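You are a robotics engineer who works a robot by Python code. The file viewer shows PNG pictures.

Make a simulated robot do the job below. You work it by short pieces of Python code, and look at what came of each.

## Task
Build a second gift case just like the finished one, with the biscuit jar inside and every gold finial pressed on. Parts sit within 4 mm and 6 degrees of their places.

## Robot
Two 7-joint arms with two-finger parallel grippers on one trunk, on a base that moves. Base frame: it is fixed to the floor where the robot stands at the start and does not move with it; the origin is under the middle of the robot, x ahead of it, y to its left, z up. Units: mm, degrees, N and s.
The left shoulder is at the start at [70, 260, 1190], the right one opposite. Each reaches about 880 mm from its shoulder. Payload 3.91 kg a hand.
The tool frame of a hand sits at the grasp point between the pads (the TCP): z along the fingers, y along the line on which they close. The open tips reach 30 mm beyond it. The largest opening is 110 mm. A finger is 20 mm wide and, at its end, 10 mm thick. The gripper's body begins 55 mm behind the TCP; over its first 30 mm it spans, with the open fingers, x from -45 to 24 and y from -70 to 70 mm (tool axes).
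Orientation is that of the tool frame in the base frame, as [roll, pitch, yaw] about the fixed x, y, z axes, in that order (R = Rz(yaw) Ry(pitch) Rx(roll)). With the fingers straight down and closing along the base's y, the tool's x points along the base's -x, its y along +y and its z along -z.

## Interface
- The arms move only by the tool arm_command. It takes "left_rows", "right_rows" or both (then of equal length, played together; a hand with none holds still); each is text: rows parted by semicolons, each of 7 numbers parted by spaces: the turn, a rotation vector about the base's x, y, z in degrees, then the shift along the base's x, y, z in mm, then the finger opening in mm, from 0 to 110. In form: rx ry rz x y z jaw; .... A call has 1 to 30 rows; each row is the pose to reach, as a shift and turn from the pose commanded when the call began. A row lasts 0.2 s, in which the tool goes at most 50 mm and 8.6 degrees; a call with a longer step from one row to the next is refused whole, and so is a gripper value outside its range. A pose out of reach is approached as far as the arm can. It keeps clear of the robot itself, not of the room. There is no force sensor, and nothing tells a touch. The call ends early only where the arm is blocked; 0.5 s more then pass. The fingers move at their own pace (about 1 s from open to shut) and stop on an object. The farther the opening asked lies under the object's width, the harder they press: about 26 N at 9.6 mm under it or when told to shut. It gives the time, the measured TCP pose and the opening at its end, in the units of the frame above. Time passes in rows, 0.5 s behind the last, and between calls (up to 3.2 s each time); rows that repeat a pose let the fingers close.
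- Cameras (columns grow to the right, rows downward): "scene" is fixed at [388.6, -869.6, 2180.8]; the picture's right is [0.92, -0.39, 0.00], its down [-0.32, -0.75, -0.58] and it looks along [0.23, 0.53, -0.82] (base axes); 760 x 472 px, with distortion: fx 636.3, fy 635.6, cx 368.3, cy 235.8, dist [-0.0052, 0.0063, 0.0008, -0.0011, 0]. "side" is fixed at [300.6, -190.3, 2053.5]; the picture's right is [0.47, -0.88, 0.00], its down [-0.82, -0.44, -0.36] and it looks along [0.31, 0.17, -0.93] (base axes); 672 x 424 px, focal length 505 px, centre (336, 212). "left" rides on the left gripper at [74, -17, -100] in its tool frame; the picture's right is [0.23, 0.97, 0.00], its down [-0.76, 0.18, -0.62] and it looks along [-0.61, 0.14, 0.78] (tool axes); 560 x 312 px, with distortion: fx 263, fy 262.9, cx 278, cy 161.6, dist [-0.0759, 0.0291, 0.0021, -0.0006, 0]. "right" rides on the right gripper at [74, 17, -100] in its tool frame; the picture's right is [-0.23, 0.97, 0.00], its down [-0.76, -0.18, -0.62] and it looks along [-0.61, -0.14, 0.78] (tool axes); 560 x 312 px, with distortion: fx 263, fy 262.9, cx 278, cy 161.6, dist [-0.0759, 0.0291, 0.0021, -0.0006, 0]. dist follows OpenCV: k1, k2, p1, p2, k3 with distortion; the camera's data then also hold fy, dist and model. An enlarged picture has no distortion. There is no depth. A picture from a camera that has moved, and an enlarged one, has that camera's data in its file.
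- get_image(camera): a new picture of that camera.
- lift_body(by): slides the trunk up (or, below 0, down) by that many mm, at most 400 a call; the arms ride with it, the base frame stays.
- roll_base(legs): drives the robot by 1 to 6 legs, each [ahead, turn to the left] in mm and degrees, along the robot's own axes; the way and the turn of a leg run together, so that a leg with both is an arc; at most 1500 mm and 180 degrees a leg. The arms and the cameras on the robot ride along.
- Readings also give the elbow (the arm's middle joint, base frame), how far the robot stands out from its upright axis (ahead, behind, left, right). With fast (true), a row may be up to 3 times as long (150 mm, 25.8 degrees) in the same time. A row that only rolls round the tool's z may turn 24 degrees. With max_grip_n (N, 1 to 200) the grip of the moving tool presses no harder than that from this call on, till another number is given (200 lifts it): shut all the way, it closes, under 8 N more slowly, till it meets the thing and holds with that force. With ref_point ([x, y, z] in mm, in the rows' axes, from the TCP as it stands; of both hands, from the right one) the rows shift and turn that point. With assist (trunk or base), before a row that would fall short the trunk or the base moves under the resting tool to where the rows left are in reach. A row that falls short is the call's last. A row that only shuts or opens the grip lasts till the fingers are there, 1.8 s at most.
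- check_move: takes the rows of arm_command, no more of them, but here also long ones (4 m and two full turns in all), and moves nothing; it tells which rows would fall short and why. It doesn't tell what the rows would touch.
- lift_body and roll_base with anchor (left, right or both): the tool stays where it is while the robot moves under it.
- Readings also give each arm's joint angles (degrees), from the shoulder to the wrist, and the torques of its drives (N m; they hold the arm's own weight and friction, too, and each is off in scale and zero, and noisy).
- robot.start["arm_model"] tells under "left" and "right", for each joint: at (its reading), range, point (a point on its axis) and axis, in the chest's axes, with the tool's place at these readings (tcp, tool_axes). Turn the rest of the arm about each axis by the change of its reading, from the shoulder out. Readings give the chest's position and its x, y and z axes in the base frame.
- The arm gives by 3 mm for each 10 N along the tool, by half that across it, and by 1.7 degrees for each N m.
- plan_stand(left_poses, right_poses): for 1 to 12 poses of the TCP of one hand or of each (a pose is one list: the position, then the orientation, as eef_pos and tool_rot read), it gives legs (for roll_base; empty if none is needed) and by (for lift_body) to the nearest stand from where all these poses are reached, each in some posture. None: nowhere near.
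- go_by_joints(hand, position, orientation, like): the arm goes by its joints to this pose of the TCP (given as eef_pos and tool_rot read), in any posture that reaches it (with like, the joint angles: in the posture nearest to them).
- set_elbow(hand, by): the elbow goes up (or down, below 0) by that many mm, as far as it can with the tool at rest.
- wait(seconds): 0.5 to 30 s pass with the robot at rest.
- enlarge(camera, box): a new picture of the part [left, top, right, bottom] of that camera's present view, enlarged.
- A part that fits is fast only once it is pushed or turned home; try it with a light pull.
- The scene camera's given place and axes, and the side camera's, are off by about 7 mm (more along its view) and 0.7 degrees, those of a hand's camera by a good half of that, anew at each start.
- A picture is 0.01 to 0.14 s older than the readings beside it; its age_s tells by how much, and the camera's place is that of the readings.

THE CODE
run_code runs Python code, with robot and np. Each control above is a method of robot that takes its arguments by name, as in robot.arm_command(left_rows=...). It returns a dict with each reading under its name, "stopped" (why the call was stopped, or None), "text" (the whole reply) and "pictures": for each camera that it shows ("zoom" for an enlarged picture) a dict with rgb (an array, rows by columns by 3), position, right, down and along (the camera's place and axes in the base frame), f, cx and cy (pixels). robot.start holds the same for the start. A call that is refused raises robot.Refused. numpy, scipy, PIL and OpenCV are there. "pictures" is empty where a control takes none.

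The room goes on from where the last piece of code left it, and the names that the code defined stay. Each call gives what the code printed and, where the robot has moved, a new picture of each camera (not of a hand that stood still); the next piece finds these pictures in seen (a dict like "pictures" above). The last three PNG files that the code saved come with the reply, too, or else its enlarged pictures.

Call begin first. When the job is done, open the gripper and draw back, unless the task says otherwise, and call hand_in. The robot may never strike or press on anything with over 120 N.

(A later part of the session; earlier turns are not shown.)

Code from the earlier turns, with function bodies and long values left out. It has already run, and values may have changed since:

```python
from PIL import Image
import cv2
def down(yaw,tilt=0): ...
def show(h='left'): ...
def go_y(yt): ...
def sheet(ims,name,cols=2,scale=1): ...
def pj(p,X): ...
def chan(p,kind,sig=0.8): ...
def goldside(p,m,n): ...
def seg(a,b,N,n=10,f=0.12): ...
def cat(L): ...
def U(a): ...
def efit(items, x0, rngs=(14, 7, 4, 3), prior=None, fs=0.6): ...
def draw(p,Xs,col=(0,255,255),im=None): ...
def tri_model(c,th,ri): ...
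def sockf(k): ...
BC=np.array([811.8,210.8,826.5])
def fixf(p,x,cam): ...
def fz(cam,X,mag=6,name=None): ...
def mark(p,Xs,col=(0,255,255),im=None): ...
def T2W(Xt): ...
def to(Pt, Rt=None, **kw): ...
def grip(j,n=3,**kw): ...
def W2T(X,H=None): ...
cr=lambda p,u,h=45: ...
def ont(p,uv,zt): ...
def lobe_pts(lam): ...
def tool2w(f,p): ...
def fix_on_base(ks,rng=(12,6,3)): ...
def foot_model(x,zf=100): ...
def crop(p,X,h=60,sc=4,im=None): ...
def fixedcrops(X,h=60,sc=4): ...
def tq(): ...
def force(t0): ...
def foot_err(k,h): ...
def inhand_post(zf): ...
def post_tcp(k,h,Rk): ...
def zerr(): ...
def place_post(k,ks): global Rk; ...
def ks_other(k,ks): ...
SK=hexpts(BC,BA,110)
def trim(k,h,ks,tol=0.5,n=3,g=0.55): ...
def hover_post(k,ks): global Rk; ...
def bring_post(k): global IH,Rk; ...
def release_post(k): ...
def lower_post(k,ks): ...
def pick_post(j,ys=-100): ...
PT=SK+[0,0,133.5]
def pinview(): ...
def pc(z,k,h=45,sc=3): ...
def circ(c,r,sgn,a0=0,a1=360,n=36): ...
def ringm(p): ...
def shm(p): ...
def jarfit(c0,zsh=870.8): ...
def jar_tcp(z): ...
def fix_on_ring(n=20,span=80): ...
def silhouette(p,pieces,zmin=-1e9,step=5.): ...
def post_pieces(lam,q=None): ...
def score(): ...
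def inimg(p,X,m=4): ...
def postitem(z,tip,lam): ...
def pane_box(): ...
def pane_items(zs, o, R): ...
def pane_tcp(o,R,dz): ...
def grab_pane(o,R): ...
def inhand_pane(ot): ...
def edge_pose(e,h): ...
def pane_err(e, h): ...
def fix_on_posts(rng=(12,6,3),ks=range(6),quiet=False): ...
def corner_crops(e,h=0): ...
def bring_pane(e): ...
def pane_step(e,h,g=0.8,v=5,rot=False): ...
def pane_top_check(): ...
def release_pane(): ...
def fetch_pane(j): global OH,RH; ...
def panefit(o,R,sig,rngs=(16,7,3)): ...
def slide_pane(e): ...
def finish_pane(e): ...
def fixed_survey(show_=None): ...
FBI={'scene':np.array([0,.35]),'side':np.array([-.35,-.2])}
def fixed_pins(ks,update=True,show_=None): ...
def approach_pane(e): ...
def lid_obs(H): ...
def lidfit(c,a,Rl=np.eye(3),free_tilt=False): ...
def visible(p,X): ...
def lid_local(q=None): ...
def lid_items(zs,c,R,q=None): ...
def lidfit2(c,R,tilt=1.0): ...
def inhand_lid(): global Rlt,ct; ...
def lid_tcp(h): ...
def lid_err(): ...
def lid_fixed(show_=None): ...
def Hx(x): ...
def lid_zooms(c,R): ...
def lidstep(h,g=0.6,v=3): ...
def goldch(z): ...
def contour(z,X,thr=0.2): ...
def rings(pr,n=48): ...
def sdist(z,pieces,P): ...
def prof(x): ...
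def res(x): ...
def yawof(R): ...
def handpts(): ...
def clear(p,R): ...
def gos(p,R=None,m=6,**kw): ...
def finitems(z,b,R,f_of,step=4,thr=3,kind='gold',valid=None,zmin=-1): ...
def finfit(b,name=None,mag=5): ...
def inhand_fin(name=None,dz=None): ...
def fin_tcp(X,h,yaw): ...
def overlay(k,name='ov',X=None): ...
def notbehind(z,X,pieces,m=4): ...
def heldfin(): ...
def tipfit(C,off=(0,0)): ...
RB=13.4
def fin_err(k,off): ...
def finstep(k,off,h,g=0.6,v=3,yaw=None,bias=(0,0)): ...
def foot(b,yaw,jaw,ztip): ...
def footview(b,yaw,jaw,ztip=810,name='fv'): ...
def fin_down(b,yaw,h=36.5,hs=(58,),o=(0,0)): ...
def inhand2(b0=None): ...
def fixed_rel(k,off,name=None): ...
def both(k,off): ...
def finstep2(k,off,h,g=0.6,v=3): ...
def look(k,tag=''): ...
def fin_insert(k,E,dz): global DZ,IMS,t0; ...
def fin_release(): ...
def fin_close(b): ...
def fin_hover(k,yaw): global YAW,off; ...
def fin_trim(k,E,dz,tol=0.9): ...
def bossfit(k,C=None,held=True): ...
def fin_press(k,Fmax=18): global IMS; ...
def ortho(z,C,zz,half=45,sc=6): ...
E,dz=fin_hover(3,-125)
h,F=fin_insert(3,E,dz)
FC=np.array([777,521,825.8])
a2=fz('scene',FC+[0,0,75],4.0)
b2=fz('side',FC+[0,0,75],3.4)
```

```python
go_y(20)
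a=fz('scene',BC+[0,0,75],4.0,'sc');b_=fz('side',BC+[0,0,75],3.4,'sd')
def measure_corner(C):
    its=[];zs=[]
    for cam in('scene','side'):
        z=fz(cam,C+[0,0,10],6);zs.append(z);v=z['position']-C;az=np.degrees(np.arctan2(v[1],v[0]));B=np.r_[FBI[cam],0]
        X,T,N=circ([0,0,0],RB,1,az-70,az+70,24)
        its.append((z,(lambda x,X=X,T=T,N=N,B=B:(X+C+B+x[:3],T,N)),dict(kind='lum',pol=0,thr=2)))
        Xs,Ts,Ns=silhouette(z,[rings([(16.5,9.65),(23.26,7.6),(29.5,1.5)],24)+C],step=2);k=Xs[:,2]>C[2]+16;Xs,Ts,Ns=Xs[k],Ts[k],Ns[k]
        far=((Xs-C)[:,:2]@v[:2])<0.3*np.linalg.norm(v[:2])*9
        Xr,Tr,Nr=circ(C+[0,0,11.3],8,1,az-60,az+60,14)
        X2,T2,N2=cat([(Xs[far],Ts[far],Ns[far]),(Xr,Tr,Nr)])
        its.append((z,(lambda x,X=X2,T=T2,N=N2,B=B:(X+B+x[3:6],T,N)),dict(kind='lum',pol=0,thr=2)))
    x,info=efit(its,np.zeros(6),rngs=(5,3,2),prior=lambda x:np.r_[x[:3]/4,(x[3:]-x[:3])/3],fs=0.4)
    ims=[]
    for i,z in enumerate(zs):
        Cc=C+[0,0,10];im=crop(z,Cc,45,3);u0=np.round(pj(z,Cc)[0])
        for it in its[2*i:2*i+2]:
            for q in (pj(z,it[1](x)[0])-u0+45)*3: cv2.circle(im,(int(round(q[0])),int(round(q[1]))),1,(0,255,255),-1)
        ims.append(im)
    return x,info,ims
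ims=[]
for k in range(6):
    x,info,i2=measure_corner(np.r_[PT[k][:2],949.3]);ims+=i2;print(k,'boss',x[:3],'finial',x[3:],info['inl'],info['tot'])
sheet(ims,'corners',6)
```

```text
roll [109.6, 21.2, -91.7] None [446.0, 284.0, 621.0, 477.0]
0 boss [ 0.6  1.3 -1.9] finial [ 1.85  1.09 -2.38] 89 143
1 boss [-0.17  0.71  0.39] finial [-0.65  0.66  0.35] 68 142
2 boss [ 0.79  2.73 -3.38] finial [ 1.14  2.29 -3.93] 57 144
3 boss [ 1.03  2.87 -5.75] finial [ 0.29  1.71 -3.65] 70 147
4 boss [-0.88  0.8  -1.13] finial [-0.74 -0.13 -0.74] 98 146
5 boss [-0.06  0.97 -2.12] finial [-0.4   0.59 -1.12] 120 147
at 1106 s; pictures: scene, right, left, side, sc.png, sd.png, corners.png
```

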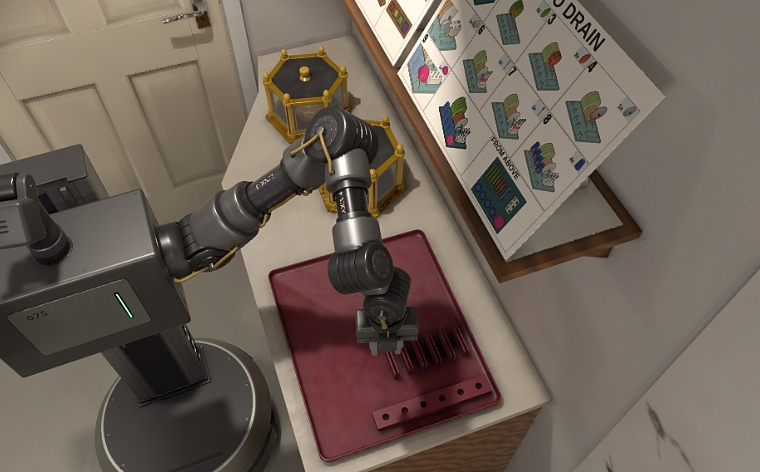

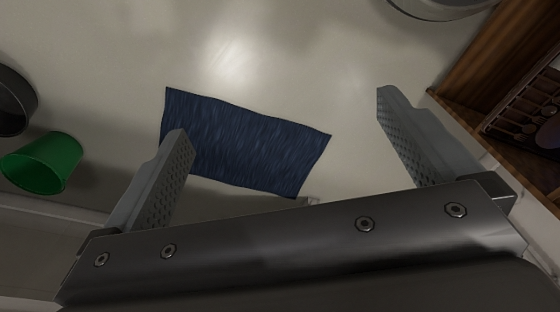

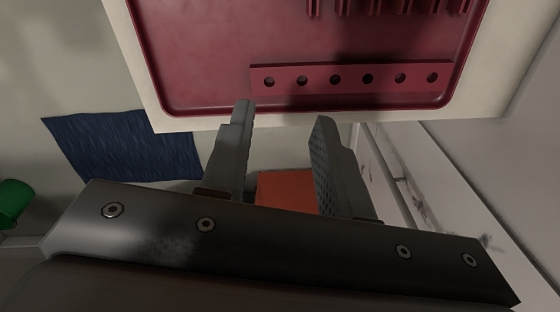

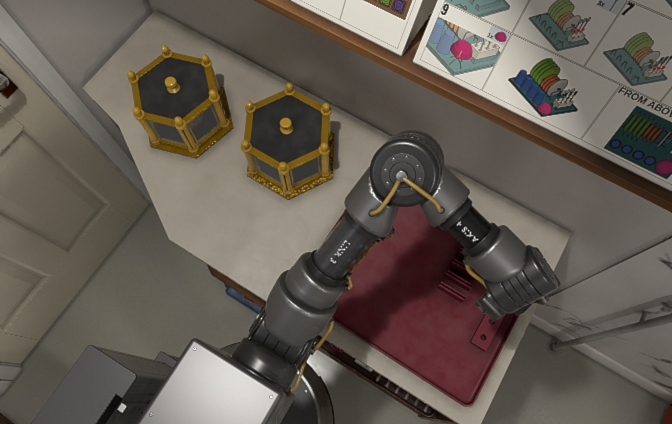

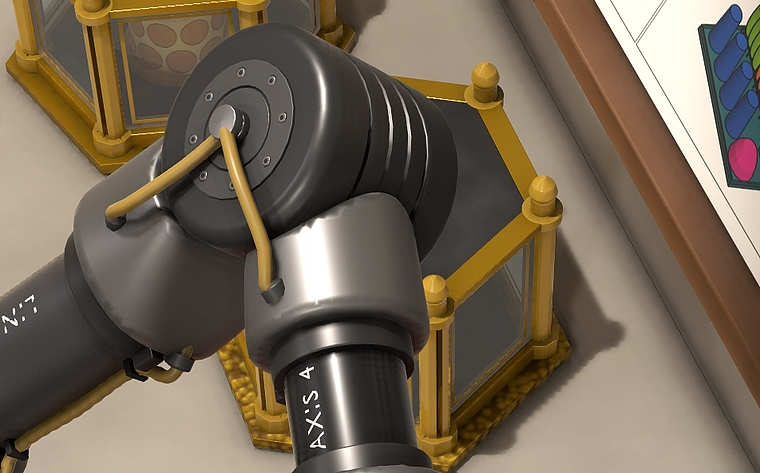

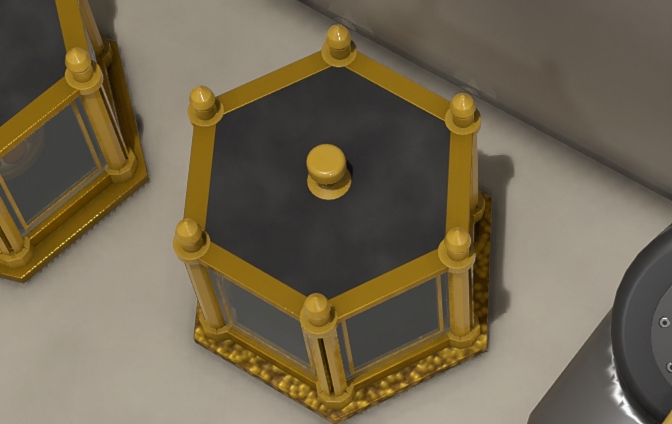

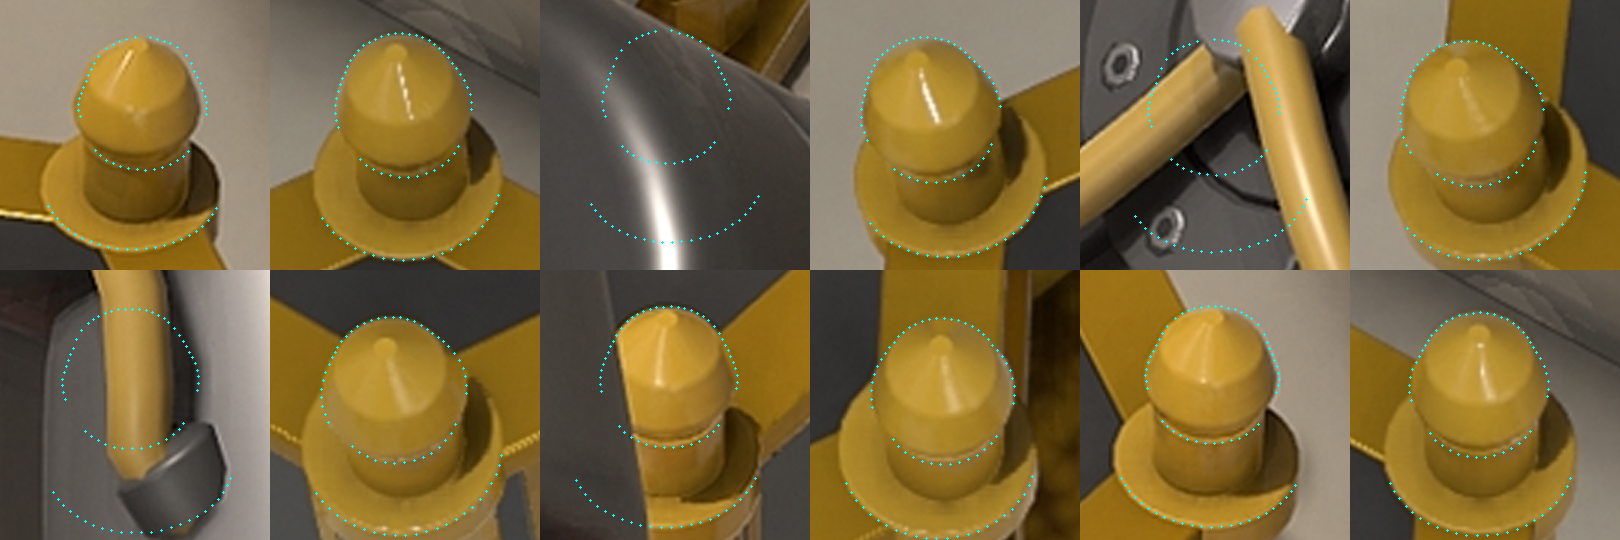

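```python
gos([700,-230,960],down(-100),quiet=True)
go_y(-150)
a=fz('scene',BC+[0,0,75],4.0,'sc');b_=fz('side',BC+[0,0,75],3.4)
ims=[]
for k in range(6):
    C=np.r_[PT[k][:2],949.3];row=[]
    for cam in('scene','side'):
        z=fz(cam,C+[0,0,10],6);v=z['position']-C;az=np.degrees(np.arctan2(v[1],v[0]));B=np.r_[FBI[cam],0]
        X,T,N=circ(C+B,RB,1,az-70,az+70,24);f=lambda x:(X+[x[0],x[1],0],T,N)
        x,i1=efit([(z,f,dict(kind='lum',pol=0,thr=2))],[0,0],rngs=(5,3,2),prior=lambda x:np.array(x)/4,fs=0.4)
        Xs,Ts,Ns=silhouette(z,[rings([(16.5,9.65),(23.26,7.6),(29.5,1.5)],24)+C+B],step=2);far=((Xs-C)[:,:2]@v[:2])<0.3*np.linalg.norm(v[:2])*9
        X2,T2,N2=cat([(Xs[far],Ts[far],Ns[far]),circ(C+B+[0,0,11.3],8,1,az-60,az+60,14)]);g=lambda x:(X2+[x[0],x[1],0],T2,N2)
        y,i2=efit([(z,g,dict(kind='lum',pol=0,thr=2))],x,rngs=(5,3,2),prior=lambda y:(np.array(y)-x)/4,fs=0.4)
        row.append(f"{cam} boss {np.round(x,1)} ({i1['inl']}/24) finial {np.round(y,1)} ({i2['inl']}/{i2['tot']})")
        Cc=C+[0,0,10];im=crop(z,Cc,45,3);u0=np.round(pj(z,Cc)[0])
        for q in (pj(z,np.vstack([f(x)[0],g(y)[0]]))-u0+45)*3: cv2.circle(im,(int(round(q[0])),int(round(q[1]))),1,(0,255,255),-1)
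        ims.append(im)
    print(k,' | '.join(row))
sheet(ims,'corners',6)
sheet([fz('scene',FC+[0,0,75],4.0),a],'both_sc',2)
```

```text
roll [96.6, -146.8, -93.6] None [446.0, 284.0, 659.0, 477.0]
0 scene boss [-1.  -0.6] (22/24) finial [-0.1 -1. ] (34/46) | side boss [-0.3  0.5] (24/24) finial [0.4 0.1] (43/50)
1 scene boss [-0.3 -0.4] (24/24) finial [-0.8 -0.4] (37/44) | side boss [0.  0.8] (23/24) finial [-0.6  0.7] (28/50)
2 scene boss [-0.6  0.4] (22/24) finial [-0.4 -0.3] (40/47) | side boss [-0.5  1.3] (21/24) finial [-0.4  0.6] (24/48)
3 scene boss [-1.1  0.3] (20/24) finial [-1.2  0. ] (47/50) | side boss [-1.1  1.1] (22/24) finial [-1.1  0.5] (35/47)
4 scene boss [-0.6 -0.2] (7/24) finial [0.6 0.9] (18/51) | side boss [-1.3  0.7] (22/24) finial [-1.  -0.4] (34/48)
5 scene boss [-1.3 -0.5] (23/24) finial [-1.4 -0.7] (34/49) | side boss [-0.9  0.6] (24/24) finial [-0.9  0.2] (39/50)
at 1110 s; pictures: scene, right, left, side, sc.png, corners.png, both_sc.png
```

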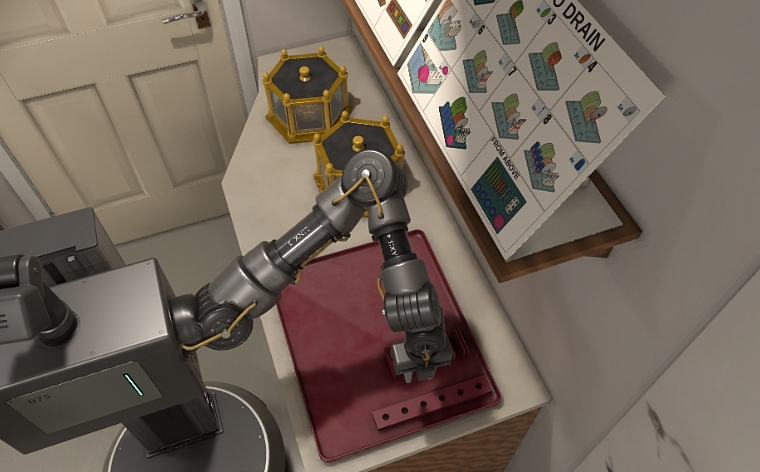

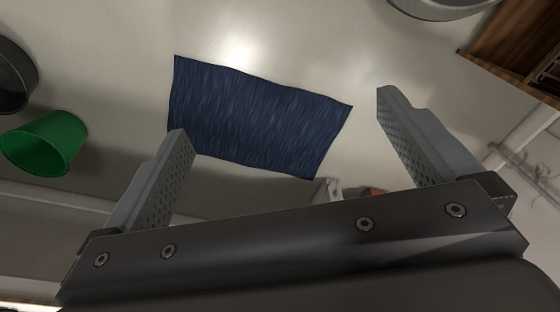

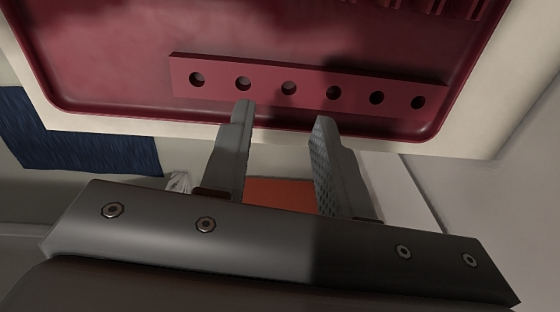

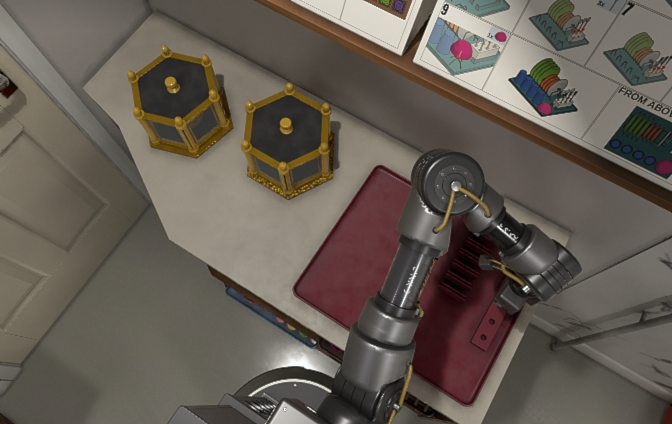

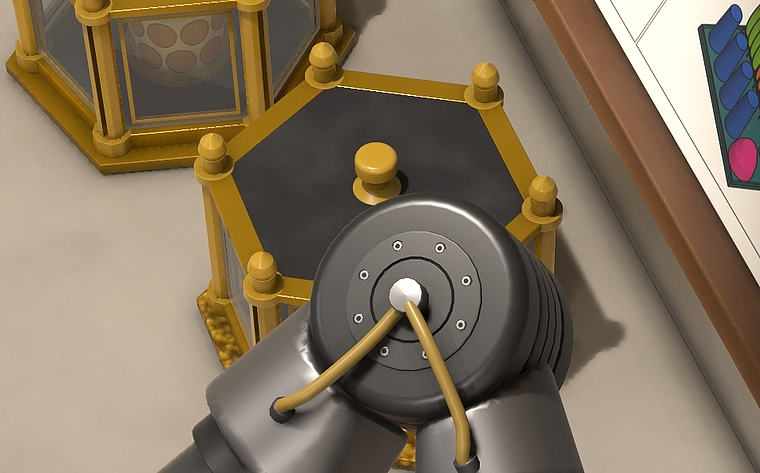

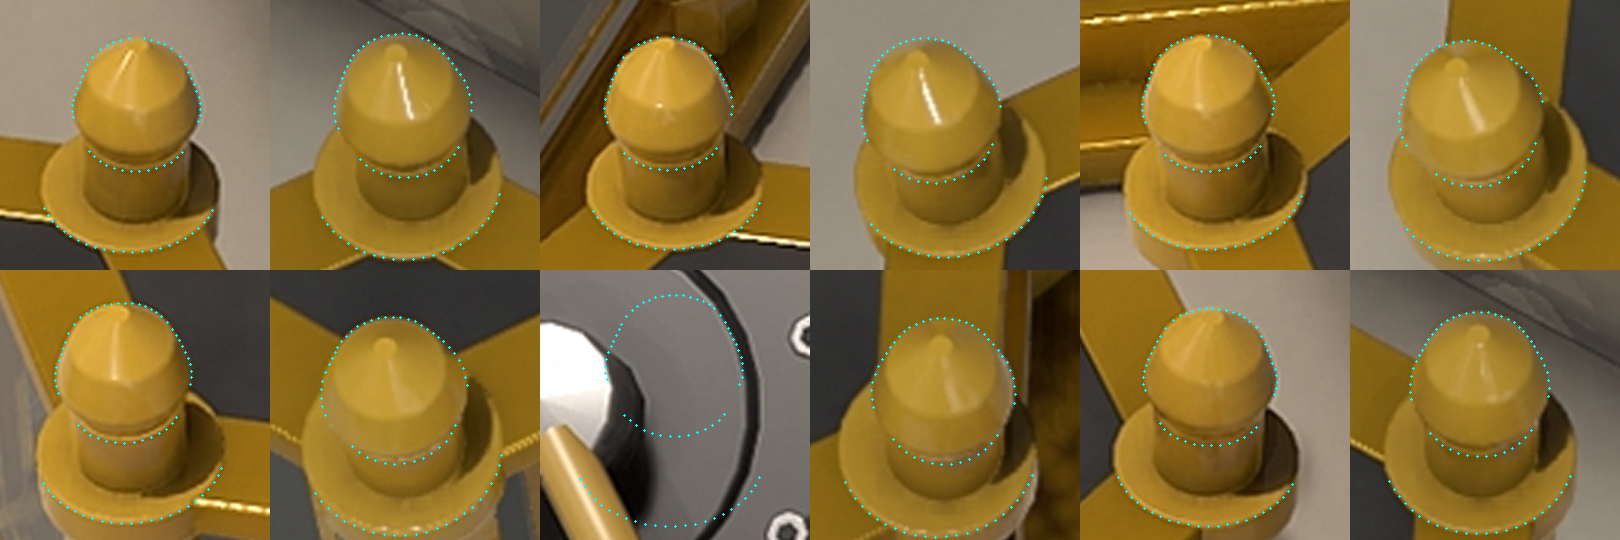

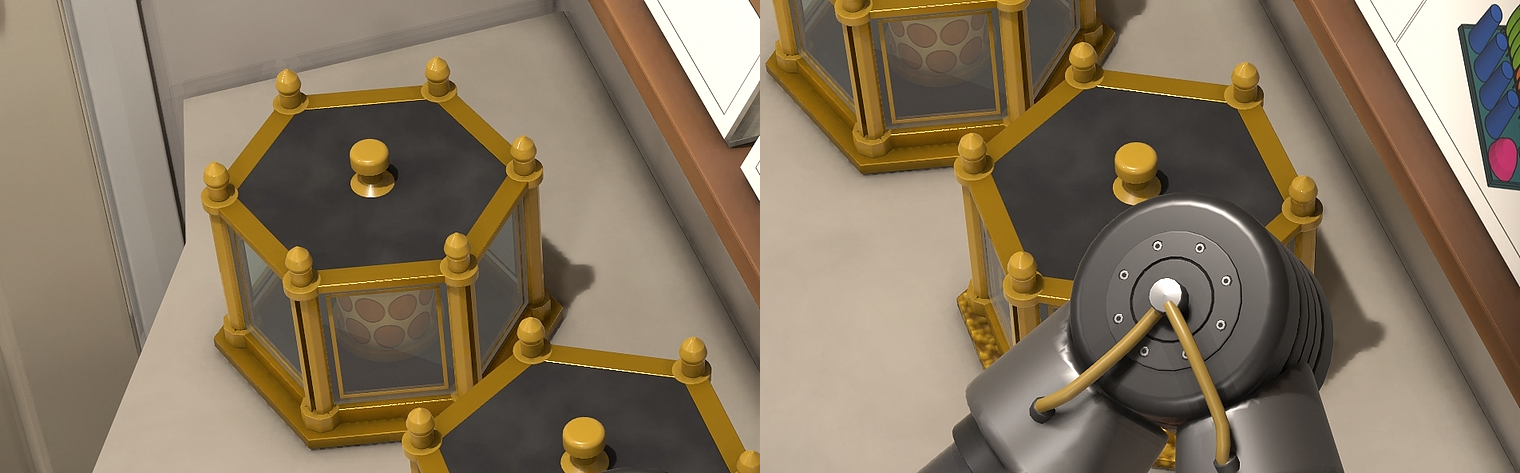

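```python
gos([800,-440,910],down(-95),jaw=110,v=25)
go_y(-200)
a=fz('scene',BC+[0,0,70],4.4,'sc')
ims=[]
for cam in('scene','side'):
    p0=robot.start['pictures'][cam]['rgb'];p1=robot.get_image(camera=cam)['pictures'][cam]['rgb']
    ims+=[p0,p1]
sheet(ims,'startend',2)
ims=[]
for k in (2,3,4,5):
    for cam in('scene','side'):
        z=fz(cam,SK[k],6);ims.append(crop(z,np.r_[SK[k][:2],826],65,3))
sheet(ims,'feet',4)
show()
```

```text
t=1111.4 left p=[ 802.4 -441.2  909.6] err=[ 2.4 -1.2 -0.4] rerr=[-0.1   0.01 -0.3 ] gap=110.0 q=[ 18 115 -46  95 -62  21  85] el=[ 706 -232 1263] cz=1125.5 shelf=[64, 84]
roll [96.7, -200.0, -91.3] None [445.0, 284.0, 791.0, 477.0]
t=1113.4 left p=[ 811.9 -462.9  910.3] err=[0. 0. 0.] rerr=[0. 0. 0.] gap=110.0 q=[ 18 115 -46  95 -62  21  85] el=[ 709 -258 1260] cz=1123.9 shelf=[63, 83]
at 1113 s; pictures: scene, right, left, side, sc.png, startend.png, feet.png
```

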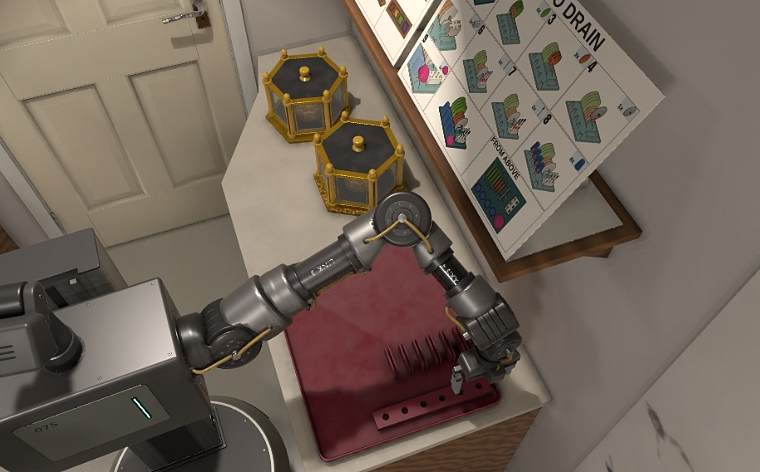

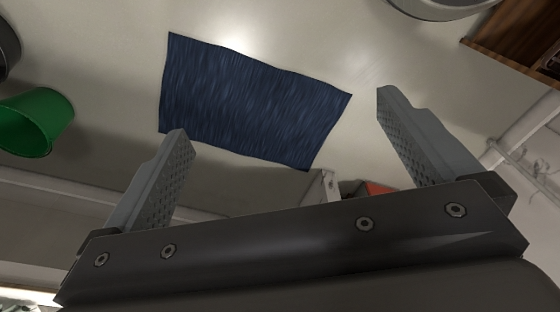

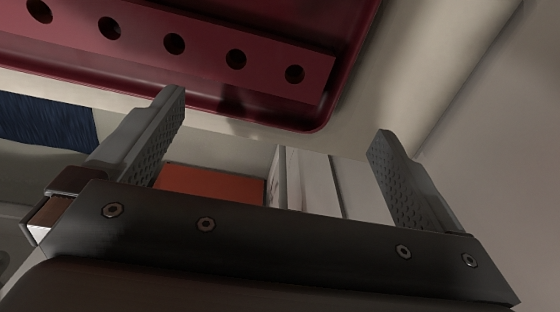

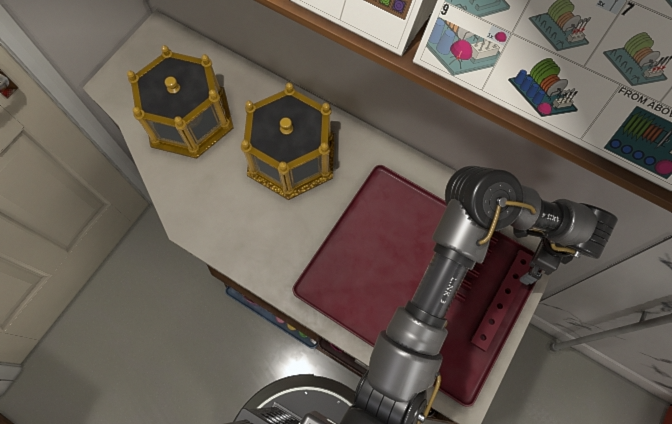

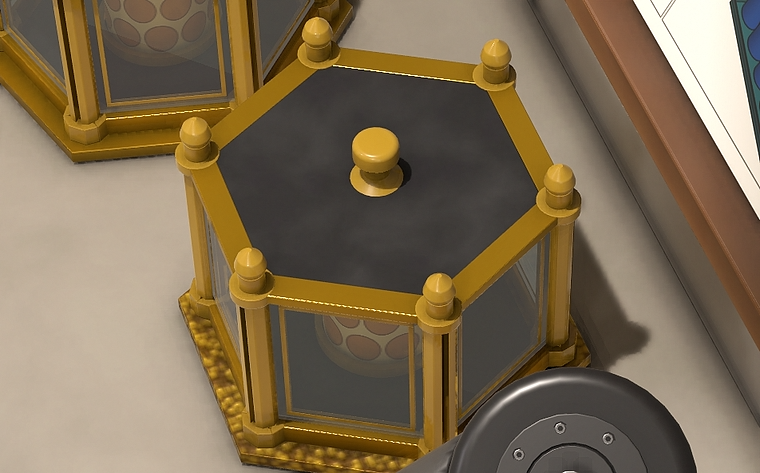

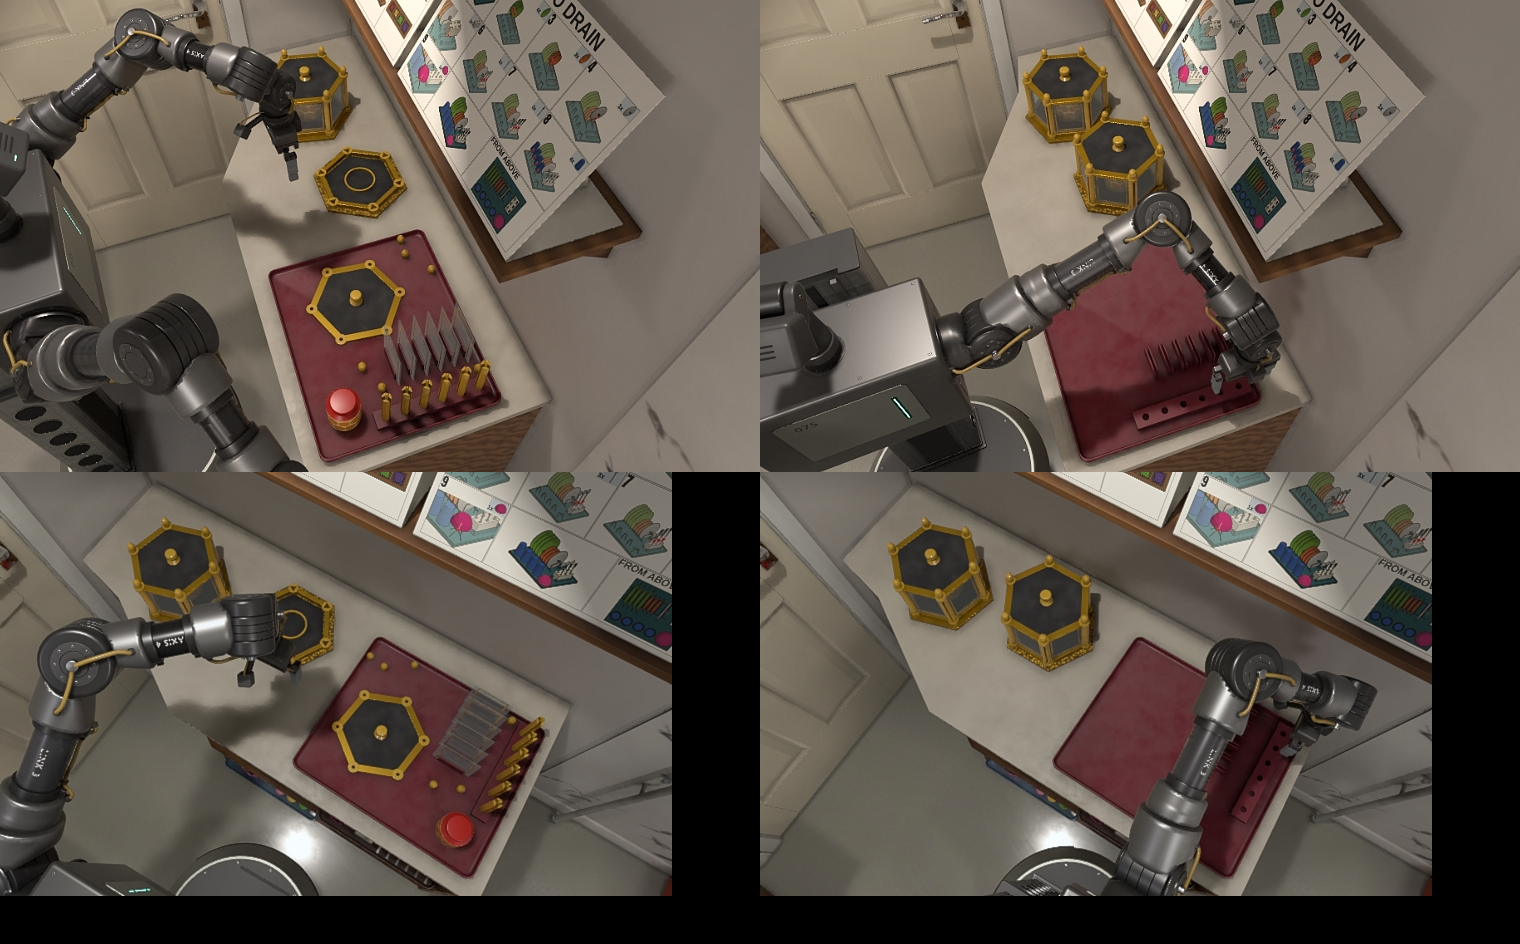

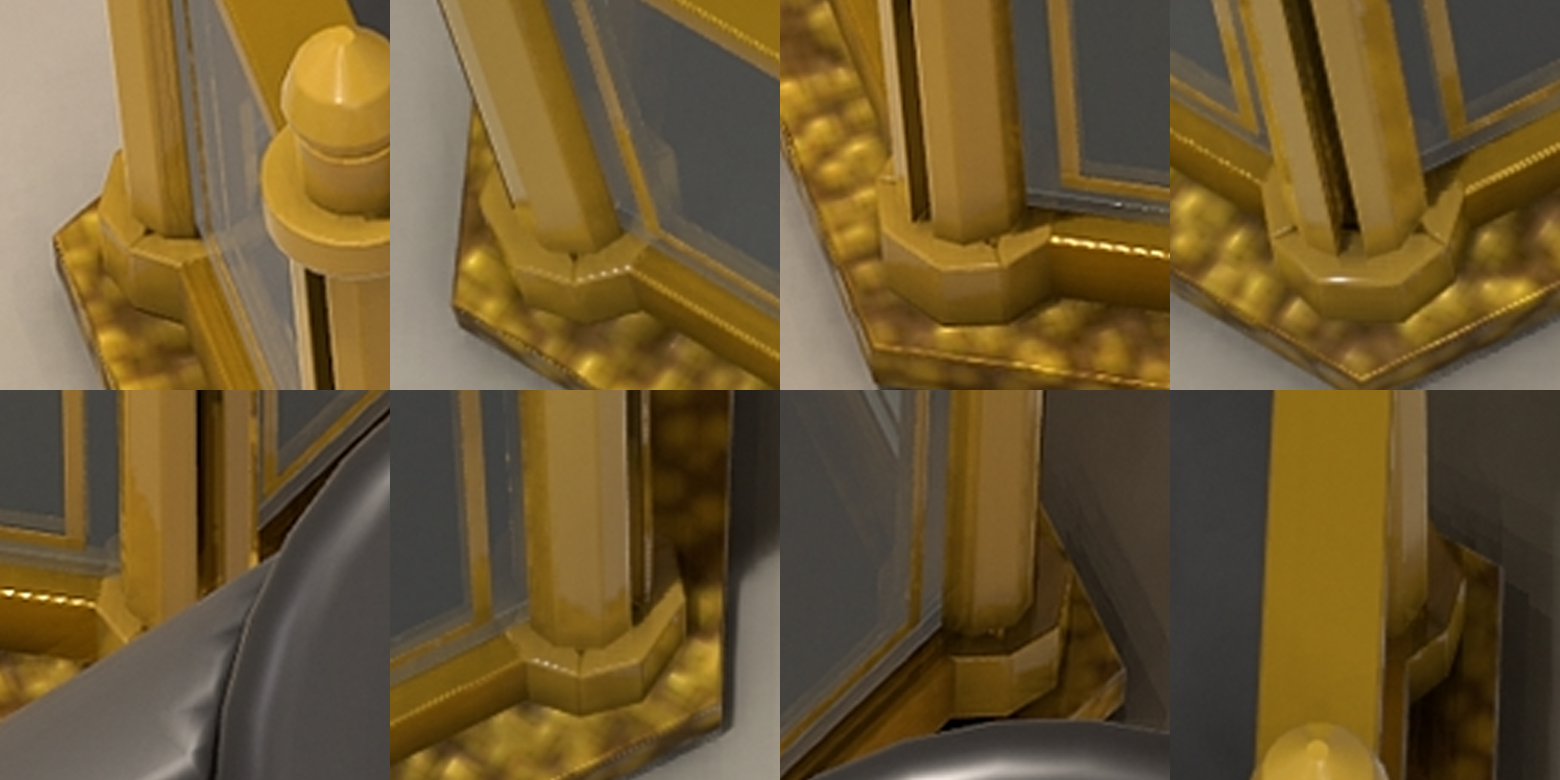

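```python
gos([700,-430,1010],down(-100),v=25)
robot.wait(seconds=2)
b_=fz('side',(BC+FC)/2+[0,0,70],2.4,'sd')
```

```text
t=1116.0 left p=[ 699.2 -430.4 1009.7] err=[-0.8 -0.4 -0.3] rerr=[0.15 0.28 0.  ] gap=110.0 q=[ 28 130 -39 122 -67  27  96] el=[ 662 -194 1337] cz=1124.3 shelf=[35, 55]
at 1118 s; pictures: scene, left, side, sd.png
```

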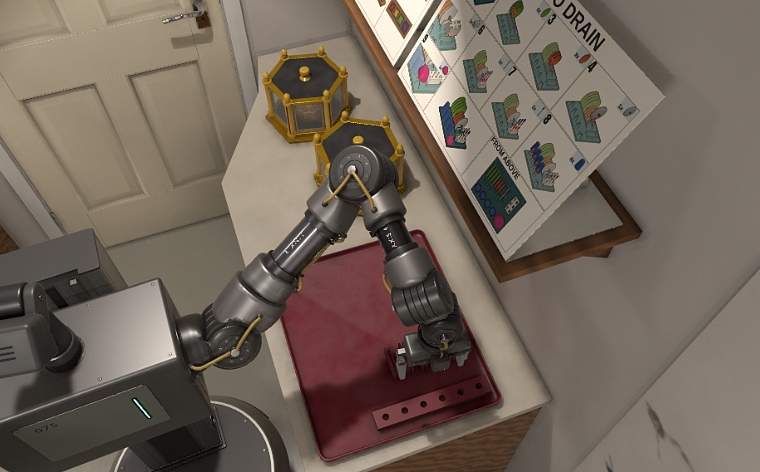

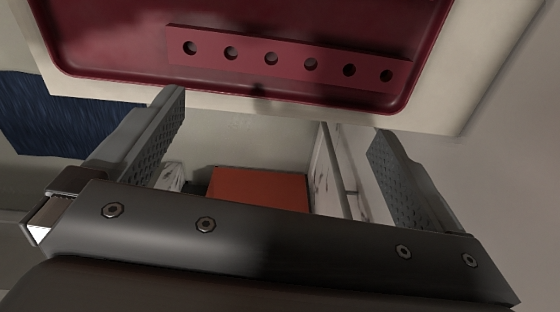

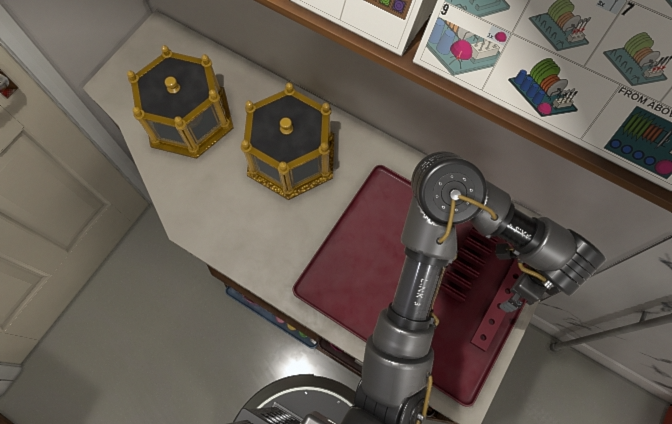

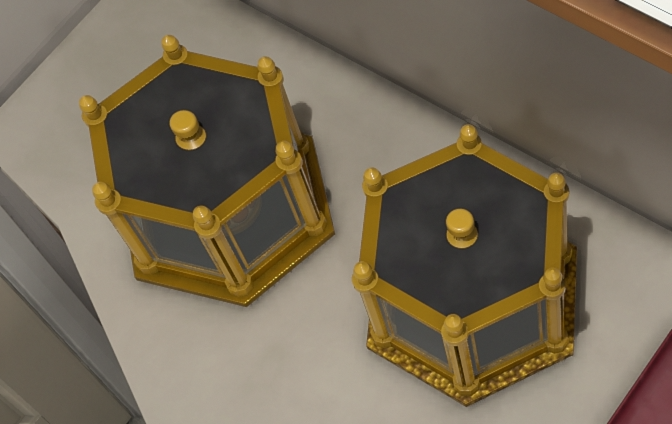

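Request:
hand_in()

```text
Handed in.
```

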